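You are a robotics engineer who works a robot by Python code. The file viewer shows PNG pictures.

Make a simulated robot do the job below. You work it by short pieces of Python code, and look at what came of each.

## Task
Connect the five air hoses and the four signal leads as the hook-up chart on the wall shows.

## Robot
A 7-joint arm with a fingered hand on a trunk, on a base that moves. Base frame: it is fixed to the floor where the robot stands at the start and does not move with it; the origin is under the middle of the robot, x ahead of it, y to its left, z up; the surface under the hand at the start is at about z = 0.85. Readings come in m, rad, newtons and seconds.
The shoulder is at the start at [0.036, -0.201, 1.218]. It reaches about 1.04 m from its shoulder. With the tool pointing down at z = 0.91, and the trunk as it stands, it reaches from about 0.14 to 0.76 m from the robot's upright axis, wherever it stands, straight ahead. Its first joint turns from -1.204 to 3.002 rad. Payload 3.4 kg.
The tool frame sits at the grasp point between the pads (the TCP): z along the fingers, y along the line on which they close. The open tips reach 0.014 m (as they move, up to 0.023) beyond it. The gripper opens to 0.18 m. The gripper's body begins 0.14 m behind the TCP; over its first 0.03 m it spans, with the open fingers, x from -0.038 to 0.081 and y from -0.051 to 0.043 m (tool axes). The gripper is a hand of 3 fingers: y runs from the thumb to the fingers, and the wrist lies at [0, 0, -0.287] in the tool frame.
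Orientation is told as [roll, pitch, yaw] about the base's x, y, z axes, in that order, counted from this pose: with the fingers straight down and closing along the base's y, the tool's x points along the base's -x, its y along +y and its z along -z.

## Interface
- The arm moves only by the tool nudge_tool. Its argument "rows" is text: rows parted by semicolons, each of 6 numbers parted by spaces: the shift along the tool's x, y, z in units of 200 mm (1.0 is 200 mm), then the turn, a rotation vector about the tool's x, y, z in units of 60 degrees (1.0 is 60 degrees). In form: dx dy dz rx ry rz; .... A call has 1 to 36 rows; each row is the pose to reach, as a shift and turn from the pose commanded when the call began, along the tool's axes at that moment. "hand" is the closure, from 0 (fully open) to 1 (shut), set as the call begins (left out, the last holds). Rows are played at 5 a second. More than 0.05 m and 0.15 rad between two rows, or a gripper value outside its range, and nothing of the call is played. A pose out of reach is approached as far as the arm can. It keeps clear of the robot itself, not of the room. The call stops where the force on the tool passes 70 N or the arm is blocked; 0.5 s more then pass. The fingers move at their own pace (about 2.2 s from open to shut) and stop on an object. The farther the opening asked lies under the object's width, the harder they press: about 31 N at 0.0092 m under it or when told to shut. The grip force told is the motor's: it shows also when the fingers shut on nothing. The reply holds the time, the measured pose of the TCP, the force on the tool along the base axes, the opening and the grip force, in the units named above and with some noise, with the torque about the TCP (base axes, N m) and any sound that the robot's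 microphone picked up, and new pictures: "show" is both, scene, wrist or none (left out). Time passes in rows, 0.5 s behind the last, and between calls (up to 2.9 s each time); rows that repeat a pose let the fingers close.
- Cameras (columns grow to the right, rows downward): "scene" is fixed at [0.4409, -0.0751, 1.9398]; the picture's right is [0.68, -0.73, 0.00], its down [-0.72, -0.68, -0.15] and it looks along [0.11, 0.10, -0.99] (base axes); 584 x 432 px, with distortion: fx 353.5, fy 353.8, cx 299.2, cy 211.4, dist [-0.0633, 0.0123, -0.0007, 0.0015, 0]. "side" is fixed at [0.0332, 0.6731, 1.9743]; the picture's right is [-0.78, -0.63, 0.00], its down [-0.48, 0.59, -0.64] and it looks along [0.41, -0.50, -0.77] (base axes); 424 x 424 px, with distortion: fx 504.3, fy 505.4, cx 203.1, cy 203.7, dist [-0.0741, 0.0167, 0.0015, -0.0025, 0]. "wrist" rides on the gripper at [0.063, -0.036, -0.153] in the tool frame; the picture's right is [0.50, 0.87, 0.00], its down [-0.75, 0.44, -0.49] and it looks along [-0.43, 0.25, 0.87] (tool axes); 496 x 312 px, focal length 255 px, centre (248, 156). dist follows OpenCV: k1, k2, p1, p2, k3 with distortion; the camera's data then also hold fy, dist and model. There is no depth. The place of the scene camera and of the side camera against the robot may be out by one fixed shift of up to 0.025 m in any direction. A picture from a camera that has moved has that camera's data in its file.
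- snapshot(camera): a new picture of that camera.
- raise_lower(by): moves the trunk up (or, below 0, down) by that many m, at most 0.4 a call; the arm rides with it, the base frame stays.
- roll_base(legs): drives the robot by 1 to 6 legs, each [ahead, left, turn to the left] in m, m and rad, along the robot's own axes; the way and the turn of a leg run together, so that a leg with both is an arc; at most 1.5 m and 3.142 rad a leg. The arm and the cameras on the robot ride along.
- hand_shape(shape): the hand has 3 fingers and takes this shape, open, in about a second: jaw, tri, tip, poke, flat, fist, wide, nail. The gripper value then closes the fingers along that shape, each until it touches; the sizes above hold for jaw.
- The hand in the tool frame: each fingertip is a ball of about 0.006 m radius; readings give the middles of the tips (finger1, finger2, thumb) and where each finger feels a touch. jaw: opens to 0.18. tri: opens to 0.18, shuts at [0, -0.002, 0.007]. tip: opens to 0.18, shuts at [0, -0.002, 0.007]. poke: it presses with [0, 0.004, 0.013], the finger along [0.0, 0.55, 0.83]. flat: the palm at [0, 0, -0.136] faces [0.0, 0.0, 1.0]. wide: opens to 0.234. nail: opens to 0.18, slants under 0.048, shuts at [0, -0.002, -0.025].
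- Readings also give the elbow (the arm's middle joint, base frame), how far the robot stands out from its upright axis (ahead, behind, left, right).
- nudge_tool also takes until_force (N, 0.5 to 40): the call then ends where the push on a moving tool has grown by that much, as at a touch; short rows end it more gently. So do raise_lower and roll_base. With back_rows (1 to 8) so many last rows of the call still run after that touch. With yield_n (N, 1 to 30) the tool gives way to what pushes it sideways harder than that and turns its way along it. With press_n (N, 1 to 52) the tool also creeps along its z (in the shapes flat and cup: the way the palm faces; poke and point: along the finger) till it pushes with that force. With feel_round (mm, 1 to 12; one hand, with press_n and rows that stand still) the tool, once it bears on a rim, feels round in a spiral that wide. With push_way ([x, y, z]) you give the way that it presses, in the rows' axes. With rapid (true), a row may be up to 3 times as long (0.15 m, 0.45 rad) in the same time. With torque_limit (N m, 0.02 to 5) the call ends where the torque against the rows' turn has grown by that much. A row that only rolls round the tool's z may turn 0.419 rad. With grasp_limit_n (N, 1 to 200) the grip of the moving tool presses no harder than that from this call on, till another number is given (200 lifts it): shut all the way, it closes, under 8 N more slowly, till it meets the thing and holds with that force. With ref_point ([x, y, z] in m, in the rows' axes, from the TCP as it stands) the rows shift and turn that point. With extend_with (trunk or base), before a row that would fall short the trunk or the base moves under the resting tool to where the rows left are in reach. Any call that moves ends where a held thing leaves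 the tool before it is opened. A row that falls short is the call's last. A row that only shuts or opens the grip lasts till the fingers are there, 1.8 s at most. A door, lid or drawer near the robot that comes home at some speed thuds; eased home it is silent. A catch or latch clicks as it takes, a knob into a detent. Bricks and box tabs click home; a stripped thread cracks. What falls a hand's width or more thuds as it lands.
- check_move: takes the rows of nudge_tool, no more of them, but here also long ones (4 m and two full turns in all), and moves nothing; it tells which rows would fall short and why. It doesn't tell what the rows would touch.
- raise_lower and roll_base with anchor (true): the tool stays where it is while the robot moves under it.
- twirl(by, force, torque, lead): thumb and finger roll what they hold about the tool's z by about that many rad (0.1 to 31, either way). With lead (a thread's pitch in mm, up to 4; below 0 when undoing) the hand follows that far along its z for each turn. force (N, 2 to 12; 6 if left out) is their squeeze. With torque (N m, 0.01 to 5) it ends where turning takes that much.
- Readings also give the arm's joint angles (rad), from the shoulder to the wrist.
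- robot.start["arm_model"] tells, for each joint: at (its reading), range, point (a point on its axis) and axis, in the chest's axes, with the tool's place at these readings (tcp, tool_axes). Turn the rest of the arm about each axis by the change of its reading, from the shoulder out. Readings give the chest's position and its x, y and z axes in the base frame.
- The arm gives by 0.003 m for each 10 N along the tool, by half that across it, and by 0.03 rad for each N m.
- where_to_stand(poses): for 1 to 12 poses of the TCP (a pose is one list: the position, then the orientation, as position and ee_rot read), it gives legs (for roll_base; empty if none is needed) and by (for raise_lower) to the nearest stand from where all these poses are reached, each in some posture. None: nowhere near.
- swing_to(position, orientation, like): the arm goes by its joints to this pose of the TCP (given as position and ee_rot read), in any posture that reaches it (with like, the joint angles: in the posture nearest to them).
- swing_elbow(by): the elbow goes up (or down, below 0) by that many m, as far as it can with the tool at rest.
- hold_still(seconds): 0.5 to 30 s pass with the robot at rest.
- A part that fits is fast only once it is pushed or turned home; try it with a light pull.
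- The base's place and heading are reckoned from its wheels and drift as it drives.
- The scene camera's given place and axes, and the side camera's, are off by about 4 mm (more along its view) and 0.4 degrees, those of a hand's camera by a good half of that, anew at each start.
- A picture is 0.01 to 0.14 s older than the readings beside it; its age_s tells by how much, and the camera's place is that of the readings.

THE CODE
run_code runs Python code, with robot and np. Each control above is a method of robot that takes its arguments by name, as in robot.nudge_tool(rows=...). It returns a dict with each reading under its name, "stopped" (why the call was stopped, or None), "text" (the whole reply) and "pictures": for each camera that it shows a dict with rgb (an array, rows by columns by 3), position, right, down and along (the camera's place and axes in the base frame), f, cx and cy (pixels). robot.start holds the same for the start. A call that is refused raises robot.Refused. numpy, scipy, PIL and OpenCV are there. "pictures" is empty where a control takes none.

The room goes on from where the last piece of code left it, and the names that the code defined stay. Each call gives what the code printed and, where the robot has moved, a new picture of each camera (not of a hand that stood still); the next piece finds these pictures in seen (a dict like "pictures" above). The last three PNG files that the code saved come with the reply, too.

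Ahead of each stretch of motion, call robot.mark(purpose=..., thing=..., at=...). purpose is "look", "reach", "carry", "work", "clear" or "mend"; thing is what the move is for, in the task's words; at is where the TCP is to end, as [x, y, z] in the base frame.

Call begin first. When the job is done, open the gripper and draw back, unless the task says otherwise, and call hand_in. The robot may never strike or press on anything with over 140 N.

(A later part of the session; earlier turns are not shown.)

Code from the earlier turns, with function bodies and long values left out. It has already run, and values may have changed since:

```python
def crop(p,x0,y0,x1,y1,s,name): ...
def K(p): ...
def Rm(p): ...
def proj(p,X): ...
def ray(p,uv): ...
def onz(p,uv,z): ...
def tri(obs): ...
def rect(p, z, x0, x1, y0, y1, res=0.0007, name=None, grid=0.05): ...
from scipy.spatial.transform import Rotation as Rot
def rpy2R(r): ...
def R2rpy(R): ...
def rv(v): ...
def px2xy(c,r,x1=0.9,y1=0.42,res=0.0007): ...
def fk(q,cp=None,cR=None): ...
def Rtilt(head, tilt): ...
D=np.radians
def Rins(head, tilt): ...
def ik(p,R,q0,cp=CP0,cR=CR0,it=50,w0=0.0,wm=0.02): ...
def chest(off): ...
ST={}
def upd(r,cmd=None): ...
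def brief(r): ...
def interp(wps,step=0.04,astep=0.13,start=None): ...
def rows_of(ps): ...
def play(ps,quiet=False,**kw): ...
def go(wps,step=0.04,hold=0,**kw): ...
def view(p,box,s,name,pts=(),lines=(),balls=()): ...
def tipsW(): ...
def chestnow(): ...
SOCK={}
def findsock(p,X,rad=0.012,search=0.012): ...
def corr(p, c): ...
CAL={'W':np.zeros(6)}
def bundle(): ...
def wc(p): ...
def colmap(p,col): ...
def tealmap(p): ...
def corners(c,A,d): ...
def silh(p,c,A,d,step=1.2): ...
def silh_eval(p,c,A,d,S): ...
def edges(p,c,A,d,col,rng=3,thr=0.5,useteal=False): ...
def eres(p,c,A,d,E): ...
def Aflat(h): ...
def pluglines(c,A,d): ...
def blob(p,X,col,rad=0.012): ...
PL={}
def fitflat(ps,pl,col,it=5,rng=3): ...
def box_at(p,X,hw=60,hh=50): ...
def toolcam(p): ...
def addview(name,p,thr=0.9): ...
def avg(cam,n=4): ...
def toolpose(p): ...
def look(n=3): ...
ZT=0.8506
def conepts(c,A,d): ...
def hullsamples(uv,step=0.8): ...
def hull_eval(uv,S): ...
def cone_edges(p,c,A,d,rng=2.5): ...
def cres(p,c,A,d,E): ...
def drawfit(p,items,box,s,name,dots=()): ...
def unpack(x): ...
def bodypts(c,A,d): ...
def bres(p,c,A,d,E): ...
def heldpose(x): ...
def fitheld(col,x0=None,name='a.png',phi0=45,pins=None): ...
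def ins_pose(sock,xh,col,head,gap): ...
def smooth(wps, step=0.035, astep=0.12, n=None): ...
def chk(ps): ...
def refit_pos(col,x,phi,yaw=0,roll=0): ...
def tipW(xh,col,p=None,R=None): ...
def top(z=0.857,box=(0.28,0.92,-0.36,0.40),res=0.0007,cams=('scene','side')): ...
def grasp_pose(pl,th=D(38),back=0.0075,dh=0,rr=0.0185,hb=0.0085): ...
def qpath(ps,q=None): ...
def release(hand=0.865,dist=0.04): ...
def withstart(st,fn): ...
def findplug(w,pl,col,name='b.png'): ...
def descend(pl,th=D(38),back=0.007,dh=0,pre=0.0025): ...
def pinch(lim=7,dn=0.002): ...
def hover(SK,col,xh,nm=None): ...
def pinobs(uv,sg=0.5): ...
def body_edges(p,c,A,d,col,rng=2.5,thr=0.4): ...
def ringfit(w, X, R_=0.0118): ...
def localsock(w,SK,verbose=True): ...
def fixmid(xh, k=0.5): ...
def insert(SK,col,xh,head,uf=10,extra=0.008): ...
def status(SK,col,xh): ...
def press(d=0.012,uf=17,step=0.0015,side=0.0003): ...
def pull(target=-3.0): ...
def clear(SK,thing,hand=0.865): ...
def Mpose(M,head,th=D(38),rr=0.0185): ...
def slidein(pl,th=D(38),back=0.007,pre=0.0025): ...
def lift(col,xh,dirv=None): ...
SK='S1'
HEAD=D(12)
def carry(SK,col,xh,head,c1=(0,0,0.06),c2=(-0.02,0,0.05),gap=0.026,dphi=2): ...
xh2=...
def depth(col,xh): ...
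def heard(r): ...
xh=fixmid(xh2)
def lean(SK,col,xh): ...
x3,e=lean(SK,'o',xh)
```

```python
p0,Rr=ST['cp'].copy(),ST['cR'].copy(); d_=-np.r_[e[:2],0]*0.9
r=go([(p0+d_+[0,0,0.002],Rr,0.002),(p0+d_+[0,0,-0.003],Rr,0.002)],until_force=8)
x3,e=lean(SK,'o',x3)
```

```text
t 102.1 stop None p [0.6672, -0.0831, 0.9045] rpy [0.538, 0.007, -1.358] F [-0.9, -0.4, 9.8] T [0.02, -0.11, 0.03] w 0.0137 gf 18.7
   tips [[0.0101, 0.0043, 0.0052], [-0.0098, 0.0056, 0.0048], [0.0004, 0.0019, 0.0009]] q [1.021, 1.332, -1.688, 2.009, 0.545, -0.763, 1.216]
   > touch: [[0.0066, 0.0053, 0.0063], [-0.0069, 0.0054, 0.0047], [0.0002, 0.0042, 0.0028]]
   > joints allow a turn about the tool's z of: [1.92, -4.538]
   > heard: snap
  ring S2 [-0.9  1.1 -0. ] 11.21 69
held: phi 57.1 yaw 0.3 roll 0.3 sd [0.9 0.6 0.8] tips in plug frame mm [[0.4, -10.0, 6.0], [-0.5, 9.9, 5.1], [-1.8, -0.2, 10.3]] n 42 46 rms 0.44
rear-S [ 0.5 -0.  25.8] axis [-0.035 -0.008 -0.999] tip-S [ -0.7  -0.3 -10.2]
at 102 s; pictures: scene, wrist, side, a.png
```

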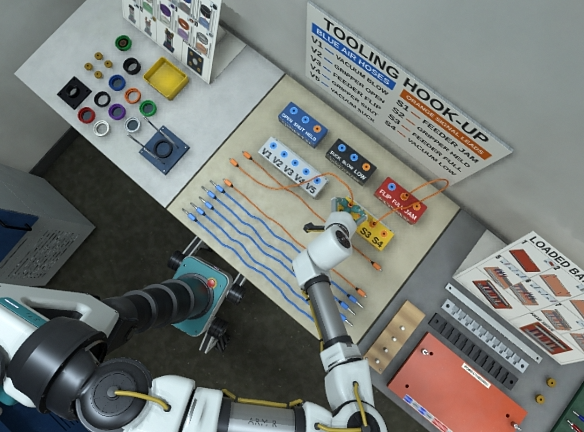

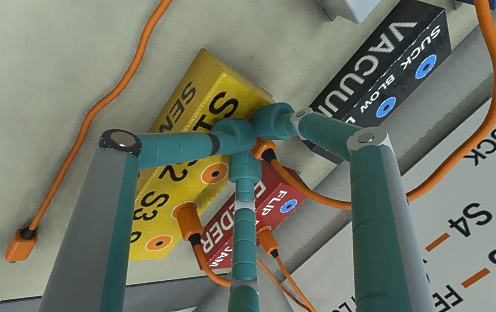

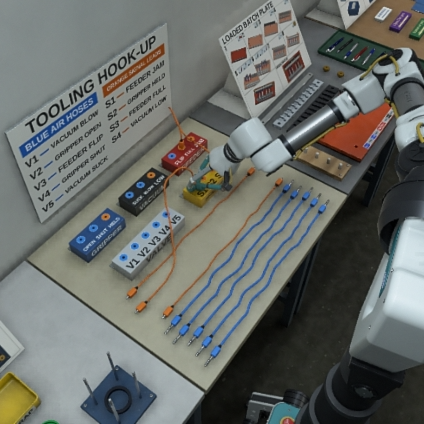

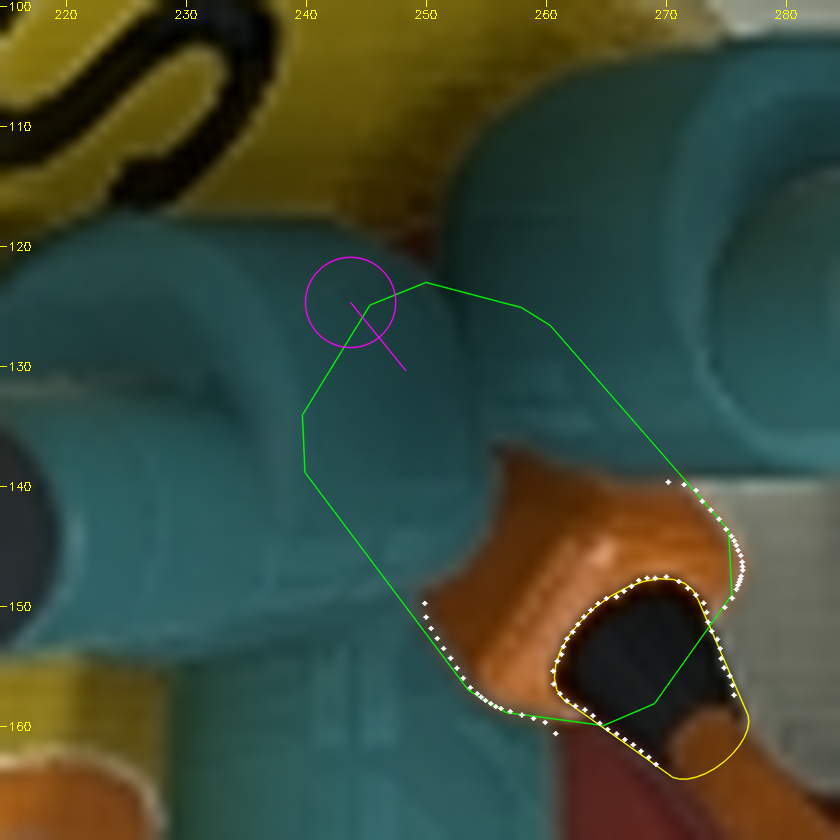

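```python
clear('S1','orange signal lead 2'); top()
```

```text
release None [0.2, -0.1, -0.3] 0.0243 []
at 106 s; pictures: scene, wrist, side, a.png, t1.png, t2.png
```

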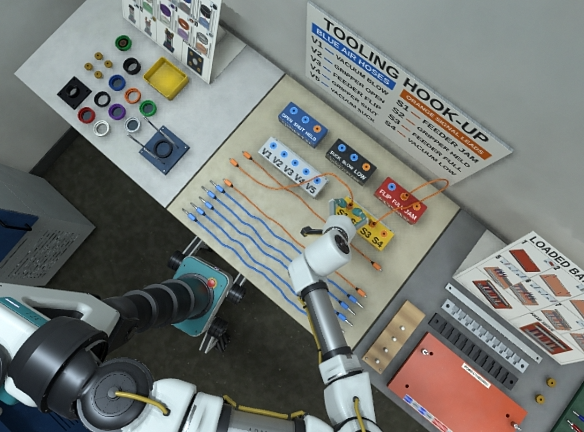

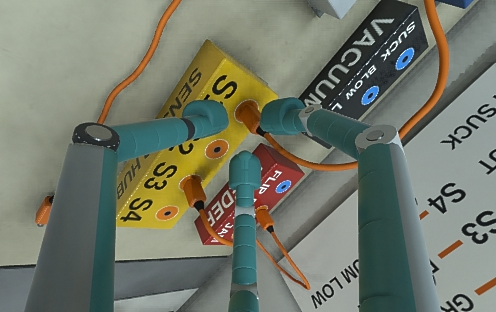

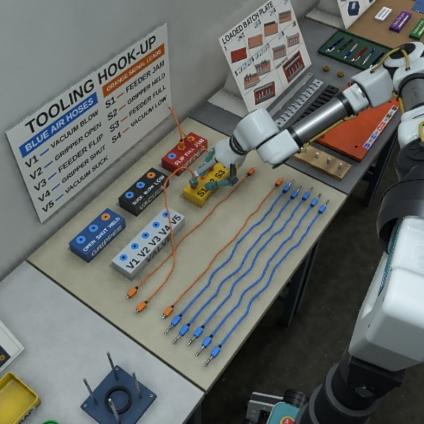

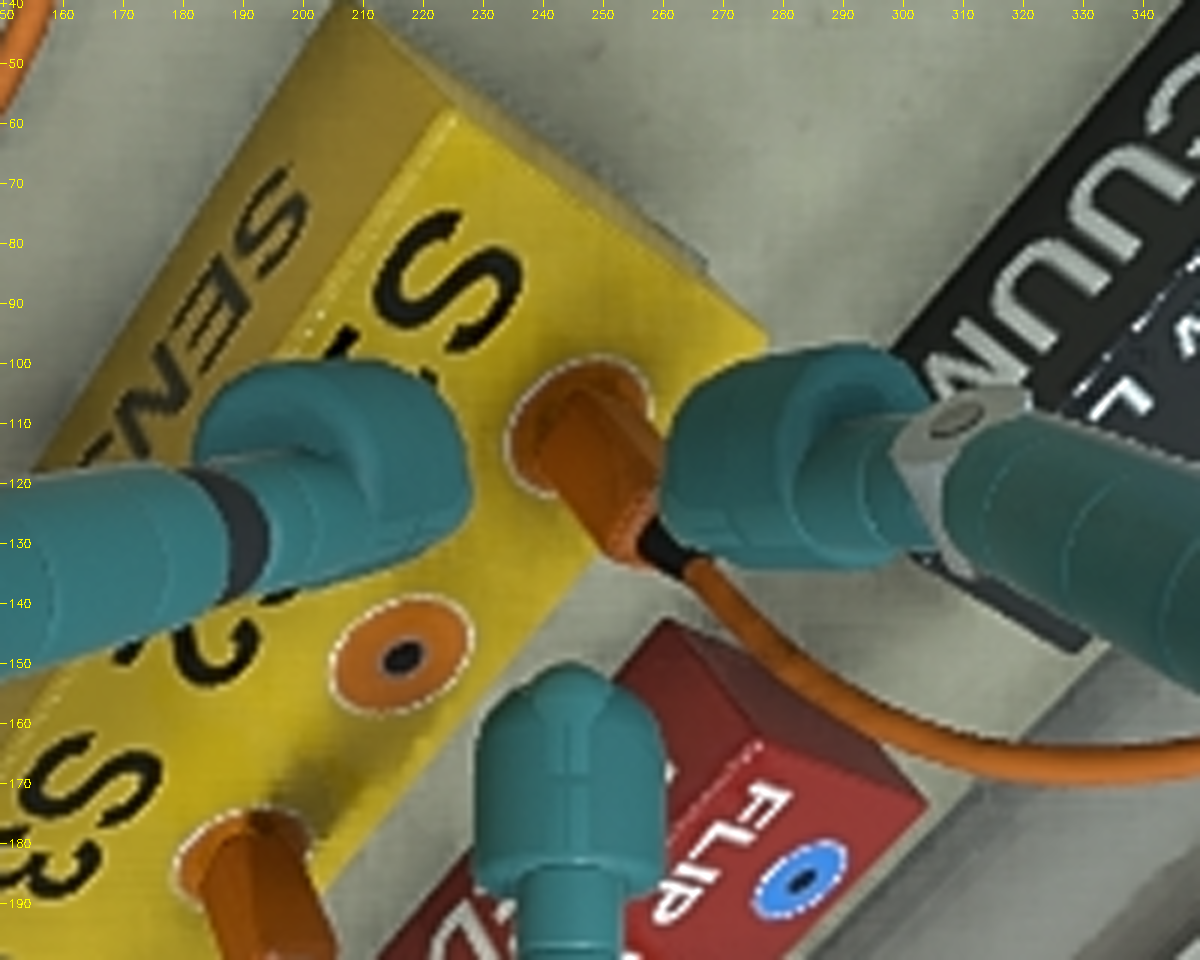

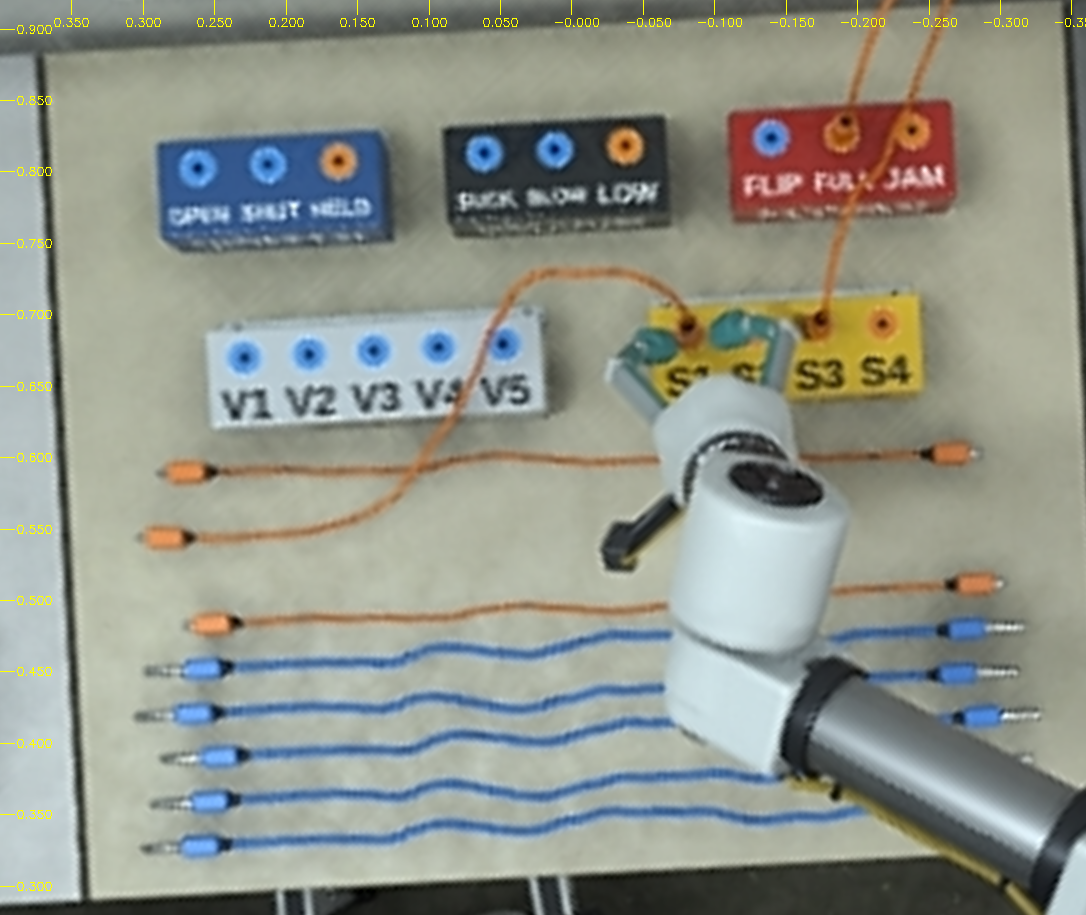

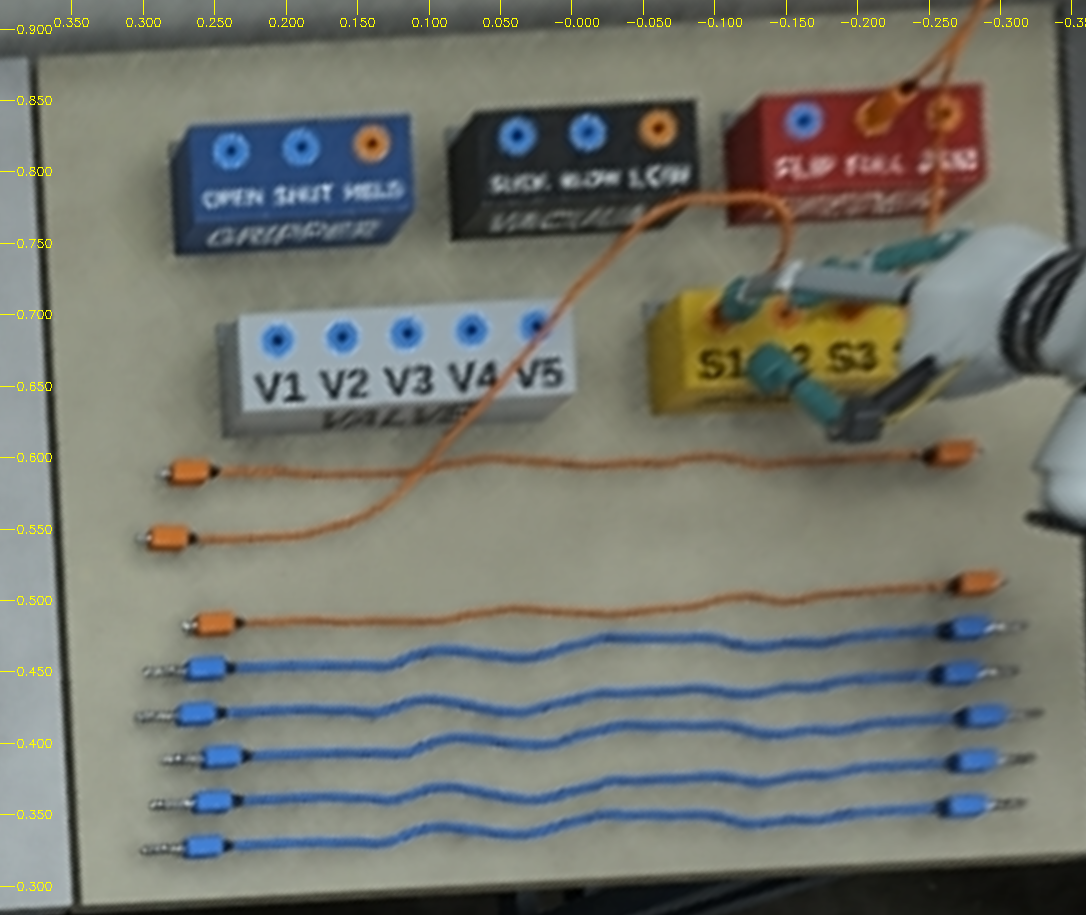

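```python
def approach(key,col,thing,c1=(0,0,0.06),c2=(0,0,0.05),th=D(38),dh=0,off=(0,0,0),hand=None):
    gp,gR=grasp_pose(PL[key],th,0.007,dh); gp=gp+off
    robot.mark(purpose='reach',thing=thing,at=gp.tolist())
    hv=gp-gR[:,2]*0.033+[0,0,0.004]
    ps=smooth([(ST['cp']-ST['cR'][:,2]*0.04+c1,ST['cR']),(hv-gR[:,2]*0.05+c2,gR),(hv,gR)])
    t=robot.check_move(rows=rows_of(ps[::len(ps)//30+1][:-1]+[ps[-1]]))['text']
    if not t.startswith('every row'): print(t); return None
    r=play(ps+[ps[-1]],**({} if hand is None else {'hand':hand})); w=look(); PL[key]=findplug(w,PL[key],col); return w
PL['o2L']=np.array([0.544,0.283,D(91)])
w=approach('o2L','o','orange signal lead 2, left plug',c1=(-0.02,0,0.07),c2=(0,0,0.08))
PL['o1L']=findplug(w,[0.590,0.269,D(91)],'o',name=None)
```

```text
t 110.4 stop None p [0.5459, 0.2564, 0.8999] rpy [-0.664, -0.002, -3.12] F [-0.1, 0.5, -0.1] T [0.01, -0.01, 0.01] w 0.0242 gf 0.2
   tips [[0.0167, 0.009, 0.0073], [-0.0159, 0.0088, 0.0074], [0.0001, -0.0196, 0.0065]] q [0.944, 0.881, -1.445, 1.962, 1.274, -0.754, 2.798]
   > joints allow a turn about the tool's z of: [0.175, -6.283]
blob [0.5424 0.2881 0.8576]
plug [0.5429 0.2861 1.5858] deg 90.9 n 119 rms 0.24
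blob [0.5885 0.2723 0.8576]
plug [0.5886 0.2714 1.5983] deg 91.6 n 172 rms 0.26
at 110 s; pictures: scene, wrist, side, b.png
```

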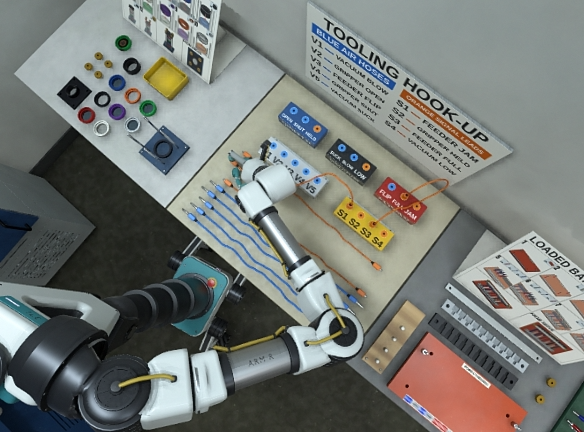

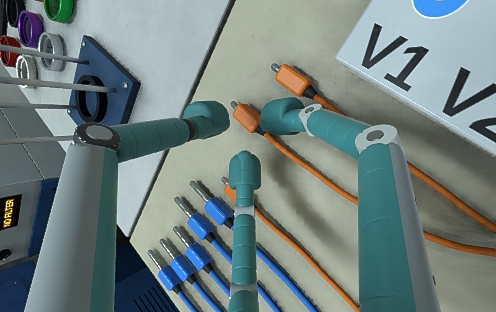

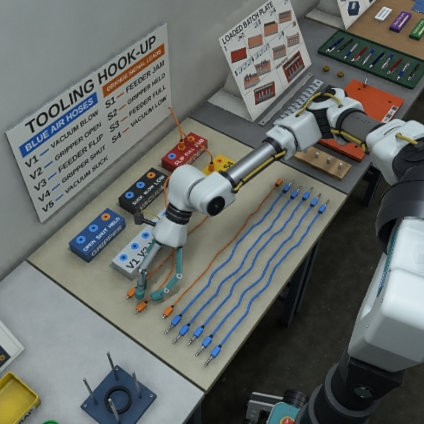

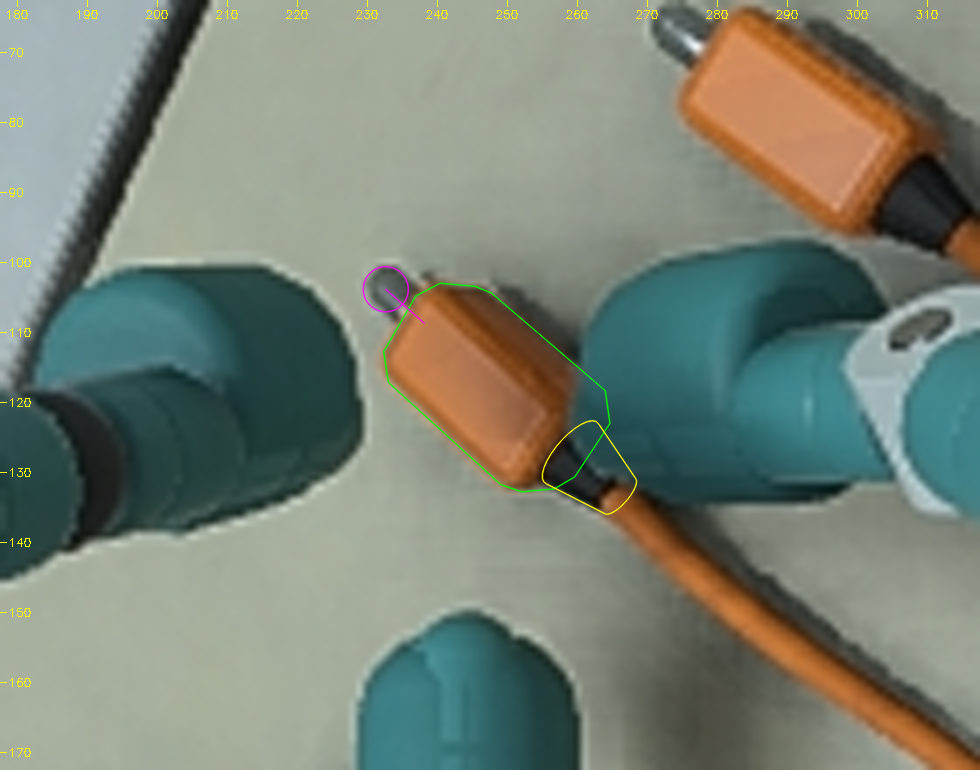

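```python
def descend(pl,th=D(38),back=0.007,dh=0,pre=0.003,side=0.0):
    gp,gR=grasp_pose(pl,th,back,dh); n=np.array([-np.sin(pl[2]),np.cos(pl[2]),0]); s0=np.clip(side,-0.0018,0.0018)
    wps=[(gp-gR[:,2]*0.012+n*s0,gR,0.012),(gp+[0,0,0.002]+n*s0,gR,0.005)]
    if abs(side-s0)>0.001: wps.append((gp+[0,0,0.001]+n*side,gR,0.005))
    r=go(wps+[(gp-[0,0,pre]+n*side,gR,0.0025)])
    w=look(); print('TCP err',((ST['p']-gp-n*side)*1e3).round(1),'tips h',[round(float(t[2]-ZT)*1e3,1) for t in tipsW()]); return w
def tipsok(): return max(float(t[2]-ZT) for t in tipsW()[:2])<0.0100
w=descend(PL['o2L'],side=0.005); view(w,(180,80,320,200),8,'a.png',balls=[(t,0.006) for t in tipsW()])
if tipsok():
    w=pinch(); xh=fitheld('o',phi0=40,name='b.png')
```

```text
t 112.9 stop None p [0.5383, 0.2795, 0.8689] rpy [-0.665, -0.002, -3.129] F [-1.0, -1.2, 3.6] T [-0.03, 0.03, -0.01] w 0.0241 gf 0.2
   tips [[0.0163, 0.0079, 0.0075], [-0.0163, 0.0074, 0.0067], [0.0001, -0.0196, 0.0065]] q [0.902, 0.813, -1.475, 1.906, 1.187, -0.712, 2.845]
   > touch: [[0.0126, 0.0108, 0.0136], [-0.0137, 0.0103, 0.0148], -]
   > joints allow a turn about the tool's z of: [0.175, -6.283]
TCP err [-0.2 -0.1 -1.8] tips h [7.1, 8.2, 24.9]
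t 114.4 stop None p [0.538, 0.2806, 0.8669] rpy [-0.668, 0.002, -3.128] F [0.1, -0.1, 5.3] T [0.05, -0.02, -0.01] w 0.0156 gf 6.6
   tips [[0.0104, 0.005, 0.0062], [-0.0108, 0.0056, 0.0057], [-0.0003, -0.011, 0.006]] q [0.897, 0.812, -1.475, 1.904, 1.178, -0.707, 2.843]
   > mean force: [0.0, -0.23, 4.04]
   > touch: [[0.0062, 0.0056, 0.0062], [-0.007, 0.0047, 0.0058], [-0.0001, -0.0109, 0.012]]
   > joints allow a turn about the tool's z of: [0.175, -6.283]
tips h [8.5, 8.5, 18.6]
held: phi 43.6 yaw 1.5 roll 0.1 sd [1.1 0.4 0.8] tips in plug frame mm [[-8.1, -10.6, 2.2], [-8.4, 10.6, 2.1], [3.6, -0.2, 13.3]] n 43 21 rms 0.51
at 114 s; pictures: scene, wrist, side, a.png, b.png
```

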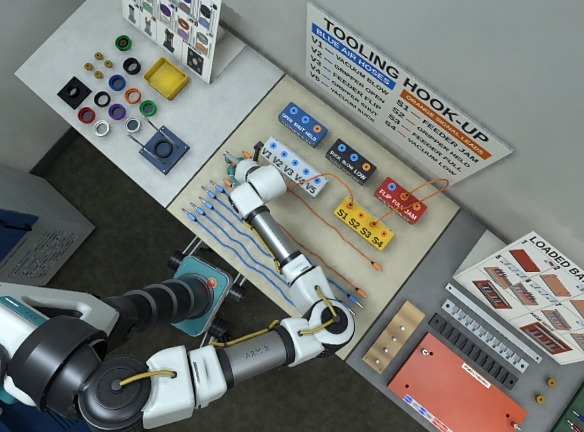

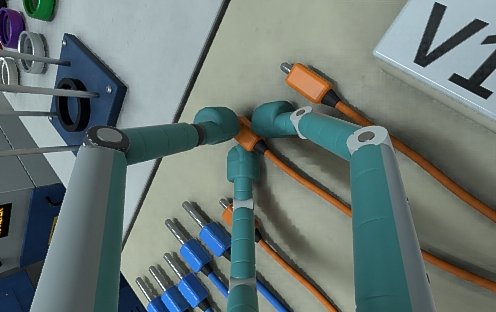

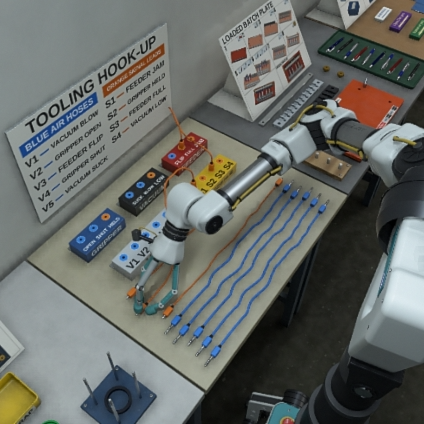

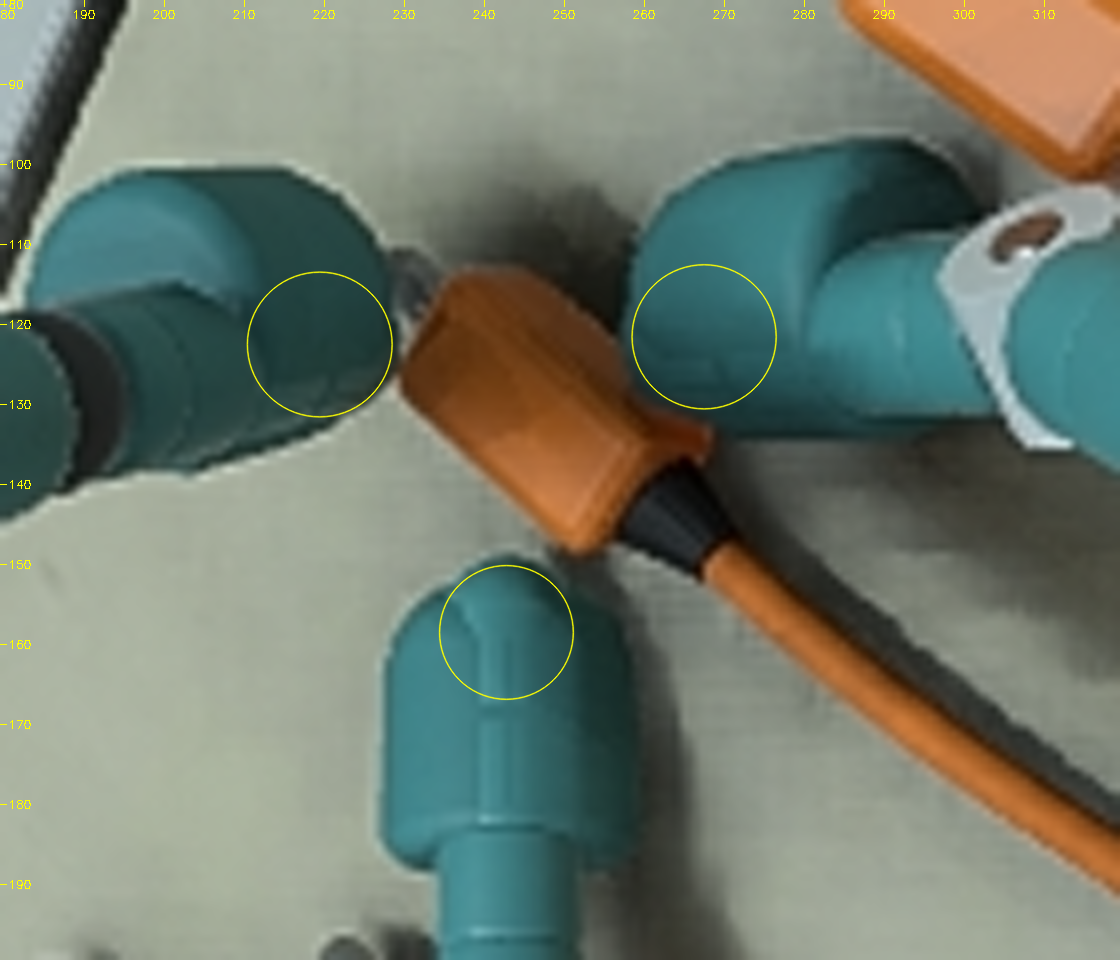

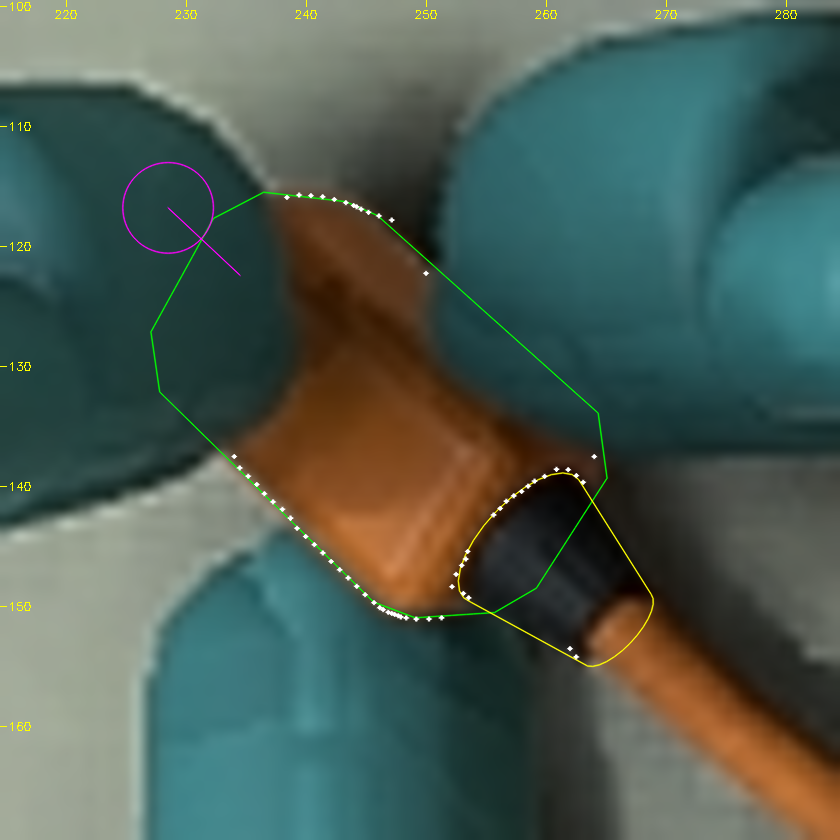

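```python
SK='JAM'; HEAD=D(22)
robot.mark(purpose='carry',thing='orange signal lead 2, left plug to FEEDER JAM',at=(SOCK[SK]+[-0.008,0,0.02]).tolist())
xh=lift('o',xh)
def carry(SK,col,xh,head,ctrl,gap=0.026,dphi=3,run=True):
    x=xh.copy(); x[3]+=D(dphi); x[4:]=0; ip,iR=ins_pose(SOCK[SK],x,col,head,gap); Ra=ST['cR']; v=Rot.from_matrix(Ra.T@iR).as_rotvec()
    wps=[((ST['cp'] if k=='s' else ip if k=='e' else 0)+np.array(d_),Ra@rv(v*f)) for k,d_,f in ctrl]+[(ip,iR)]
    ps=smooth(wps)
    t=robot.check_move(rows=rows_of(ps[::len(ps)//30+1][:-1]+[ps[-1]]))['text']
    if not t.startswith('every row') or not run: print(t); print(np.array([p for p,R in ps]).round(3)); return None
    r=play(ps+[ps[-1]]); return hover(SK,col,xh)
ctrl=[('s',(0.0,-0.06,0.2),0.2),('a',(0.62,-0.12,1.22),0.8),('e',(-0.07,-0.10,0.16),1),('e',(-0.02,-0.08,0.0),1)]
if xh is not None: xh2=carry(SK,'o',xh,HEAD,ctrl)
```

```text
t 117.8 stop None p [0.5396, 0.2601, 0.9149] rpy [-0.664, 0.004, -3.128] F [-0.2, -0.2, -0.2] T [-0.01, -0.01, 0.05] w 0.0124 gf 19.4
   tips [[0.0098, 0.0056, 0.0062], [-0.0108, 0.005, 0.0058], [0.0, -0.0032, 0.0047]] q [0.942, 0.895, -1.431, 2.012, 1.232, -0.773, 2.855]
   > touch: [[0.0063, 0.0063, 0.0065], [-0.0074, 0.0048, 0.0065], [-0.0002, -0.0024, 0.0071]]
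   > joints allow a turn about the tool's z of: [0.175, -6.283]
held: phi 54.8 yaw 1.4 roll 0.1 sd [2.4 0.5 0.9] tips in plug frame mm [[-8.9, -10.3, 3.9], [-8.4, 10.3, 4.5], [-4.8, -0.6, 11.9]] n 32 30 rms 0.36
t 124.4 stop None p [0.8043, -0.2403, 0.9494] rpy [0.56, -0.001, -1.196] F [-0.3, 0.5, -0.1] T [-0.01, 0.02, -0.02] w 0.0117 gf 18.9
   tips [[0.0098, 0.0056, 0.0062], [-0.0108, 0.005, 0.0058], [0.0001, -0.0052, 0.004]] q [1.1, 1.281, -1.445, 1.438, 1.433, -0.667, 0.066]
   > touch: [[0.0065, 0.0053, 0.0065], [-0.0074, 0.0048, 0.0063], [-0.0005, -0.001, 0.0069]]
   > joints allow a turn about the tool's z of: [2.967, -2.967]
W20 
held: phi 55.1 yaw -0.1 roll 0.0 sd [1.7 0.4 0.8] tips in plug frame mm [[-8.8, -10.3, 3.7], [-8.8, 10.3, 4.4], [-4.5, -0.6, 13.8]] n 31 45 rms 0.59
at 124 s; pictures: scene, wrist, side, c.png, a.png, b.png
```

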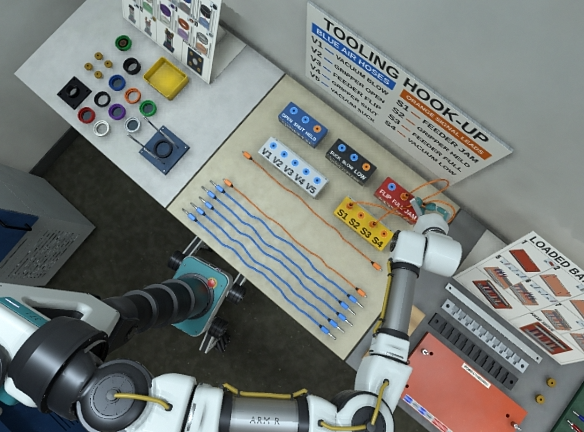

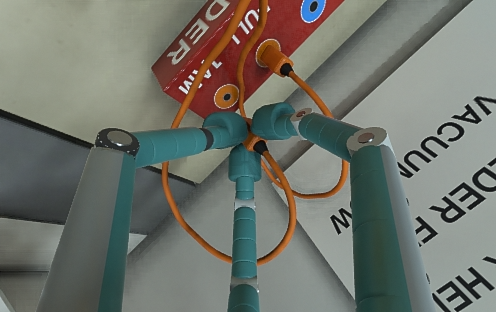

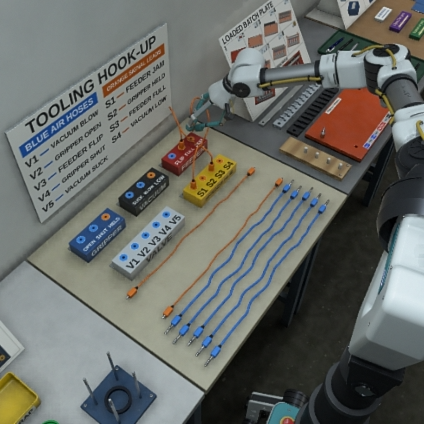

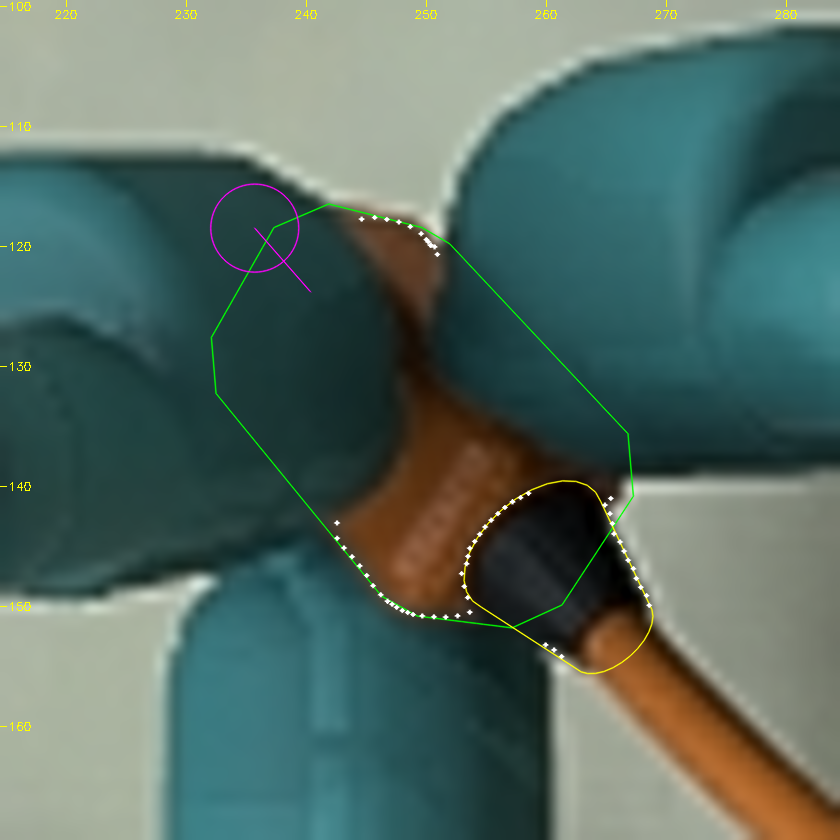

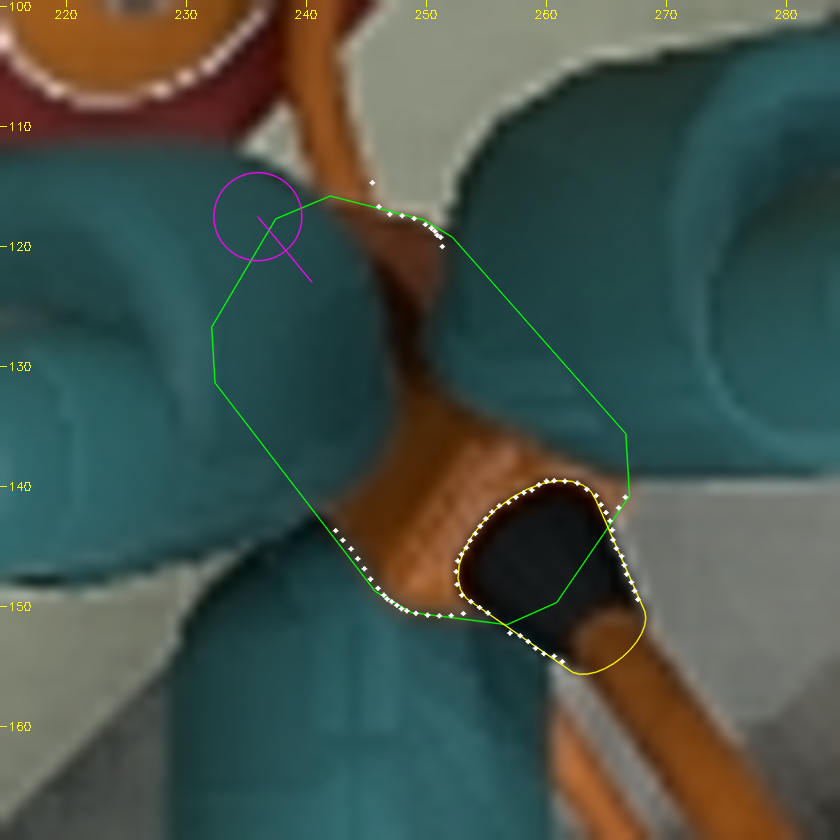

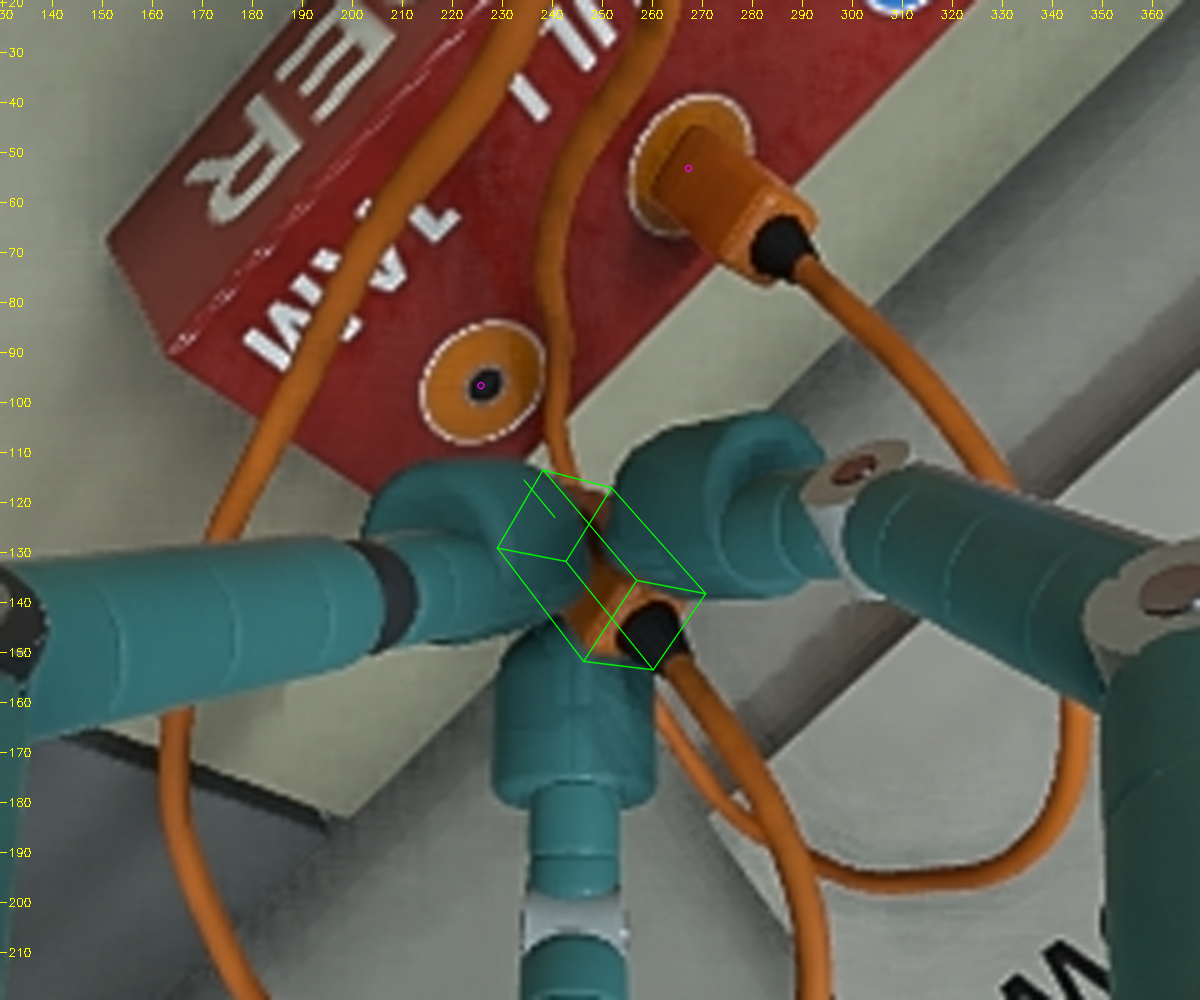

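```python
w=look(6); cm=colmap(w,'o'); G=w['rgb'][...,1].astype(float)
for v in (50,60,70,80,90,100,108,112):
    print(v,w['rgb'][v,232:252,1])
# reference: cord width right at the FULL plug
for uv,wd in (((243.5,55),6.5),((239.5,75),6),((241,100),5.0),((243,112),4.6)):
    z=0.004*w['f']/wd; d_=ray(w,uv); X=w['position']+d_*z/np.dot(d_,w['along']); print(uv,((X-SOCK['JAM'])*1e3).round(0))
sd=corr(avg('side',8),CAL['SD']); view(sd,box_at(sd,SOCK['JAM']+[-0.03,0,0.03],40,35),13,'c.png',pts=[SOCK['JAM']])
sc=corr(avg('scene',8),CAL['SC']); view(sc,box_at(sc,ST['p'],60,45),9,'b.png',pts=[SOCK['JAM']])
```

```text
50 [39 40 36 34 32 37 36 36 37 40 45 53 62 66 68 71 75 74 32 25]
60 [29 38 35 35 34 38 38 45 54 59 62 65 72 36 36 36 39 41 40 36]
70 [26 26 31 31 33 44 55 64 68 74 72 33 35 37 37 37 35 36 38 36]
80 [25 24 19 22 28 36 50 68 70 76 78 44 28 36 35 36 38 39 42 42]
90 [ 69  70  64  62  60  72 114  41  55  67  66  58  56  33  27  28  26  33  31  32]
100 [ 78  75  58  56  84  60  23  48  69  80  75  47  27  38 112 161 155 150 150 150]
108 [ 33  33  29  25  18  26  76  49  73  84  78  67 157 152 149 150 150 149 149 149]
112 [ 65  64  64 115 165 154 145 148  65  75  81  73  77 153 147 146 148 146 146 144]
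(243.5, 55) [-41.  28.  33.]
(239.5, 75) [-29.  19.  29.]
(241, 100) [ 1.  8. 15.]
(243, 112) [18.  2.  9.]
at 124 s; pictures: c.png, b.png
```

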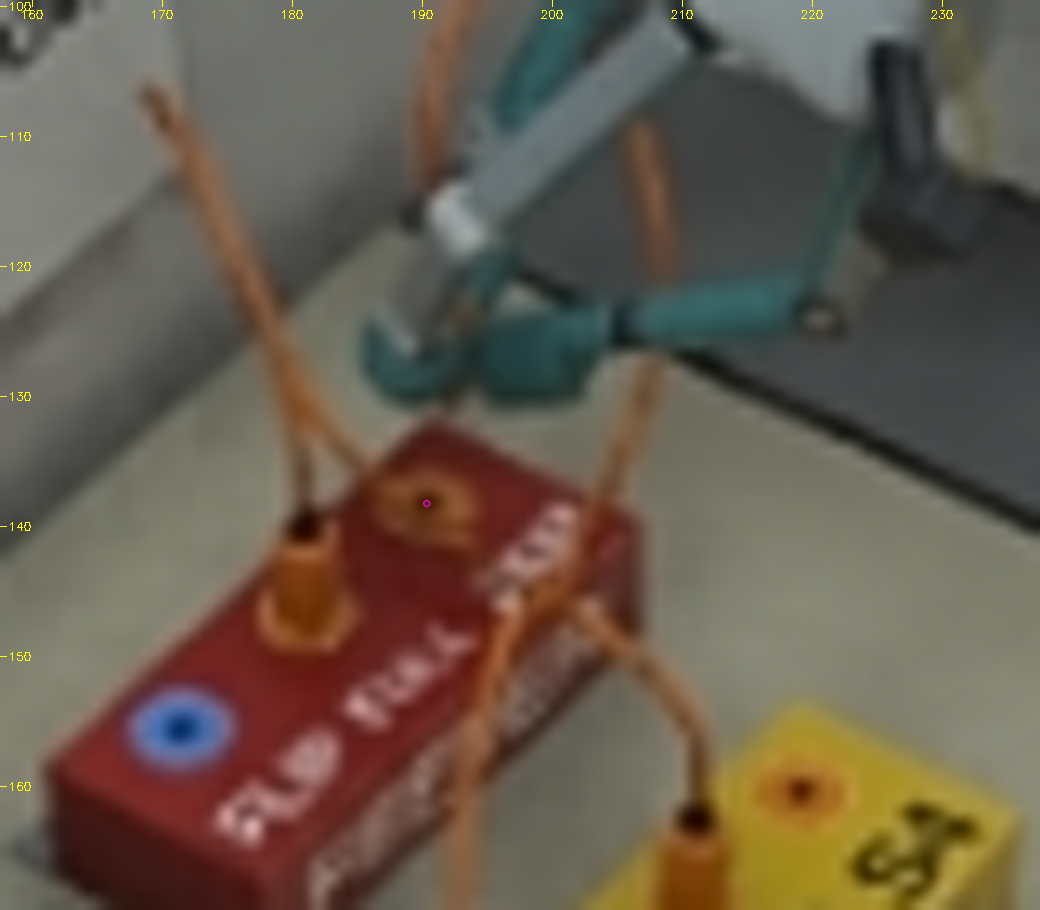

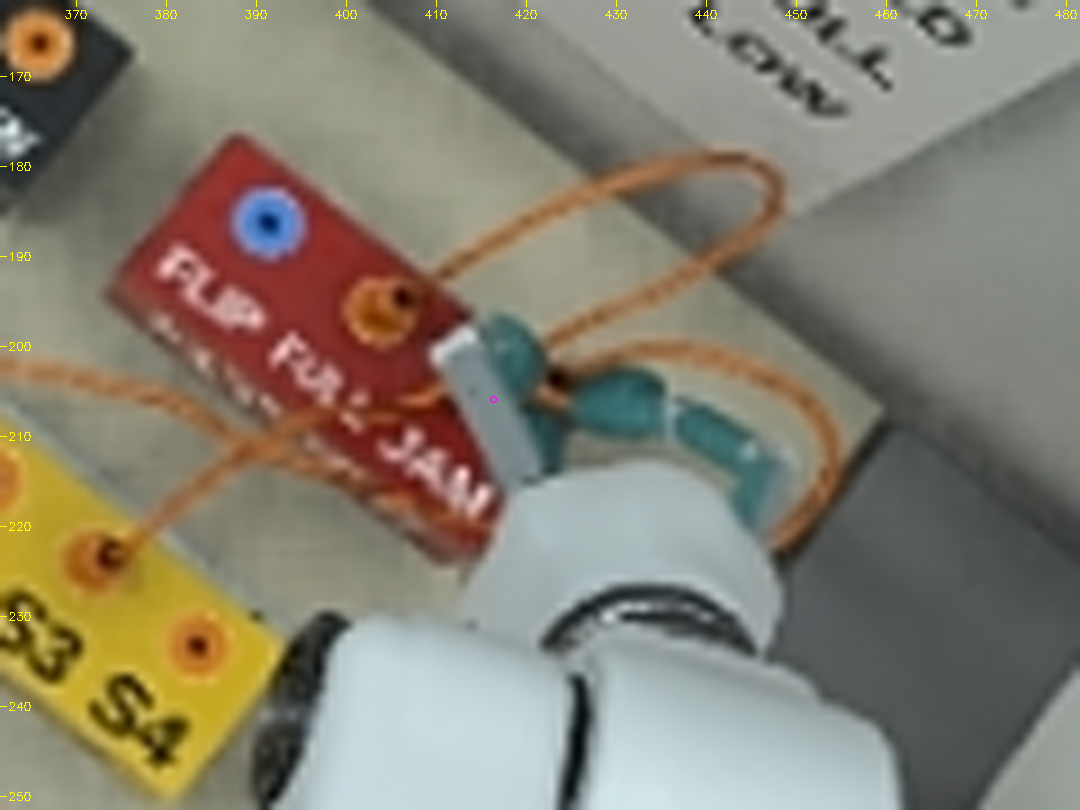

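```python
def polyd(uv,pl):
    pl=np.array(pl,float); best=9e9
    for a,b in zip(pl,pl[1:]):
        t=np.clip(np.dot(uv-a,b-a)/np.dot(b-a,b-a),0,1); best=min(best,np.linalg.norm(uv-a-t*(b-a)))
    return best
sdl=[(180.5,129),(183,133),(186,136),(189,139),(192.5,141.5),(196,143)]; scl=[(392,210),(398,207.5),(404,207),(409,206),(412,204.5),(423,199.5),(432,195.5),(441,190.5)]
for uv in ((243.5,55),(239.5,75),(240.3,88),(241,100),(243,112)):
    d_=ray(w,uv); ss=np.arange(0.15,0.26,0.001); X=w['position']+ss[:,None]*d_
    e1=np.array([polyd(proj(sd,x),sdl) for x in X]); e2=np.array([polyd(proj(sc,x),scl) for x in X]); i=(e1**2+e2**2).argmin()
    print(uv,((X[i]-SOCK['JAM'])*1e3).round(0),e1[i].round(1),e2[i].round(1))
```

```text
(243.5, 55) [-37.  29.  28.] 0.1 0.1
(239.5, 75) [-20.  19.  18.] 0.3 0.5
(240.3, 88) [-6. 14. 12.] 0.2 0.4
(241, 100) [7. 8. 8.] 0.2 0.3
(243, 112) [22.  1.  4.] 0.1 0.4
at 124 s; pictures: none, as the robot has not moved
```

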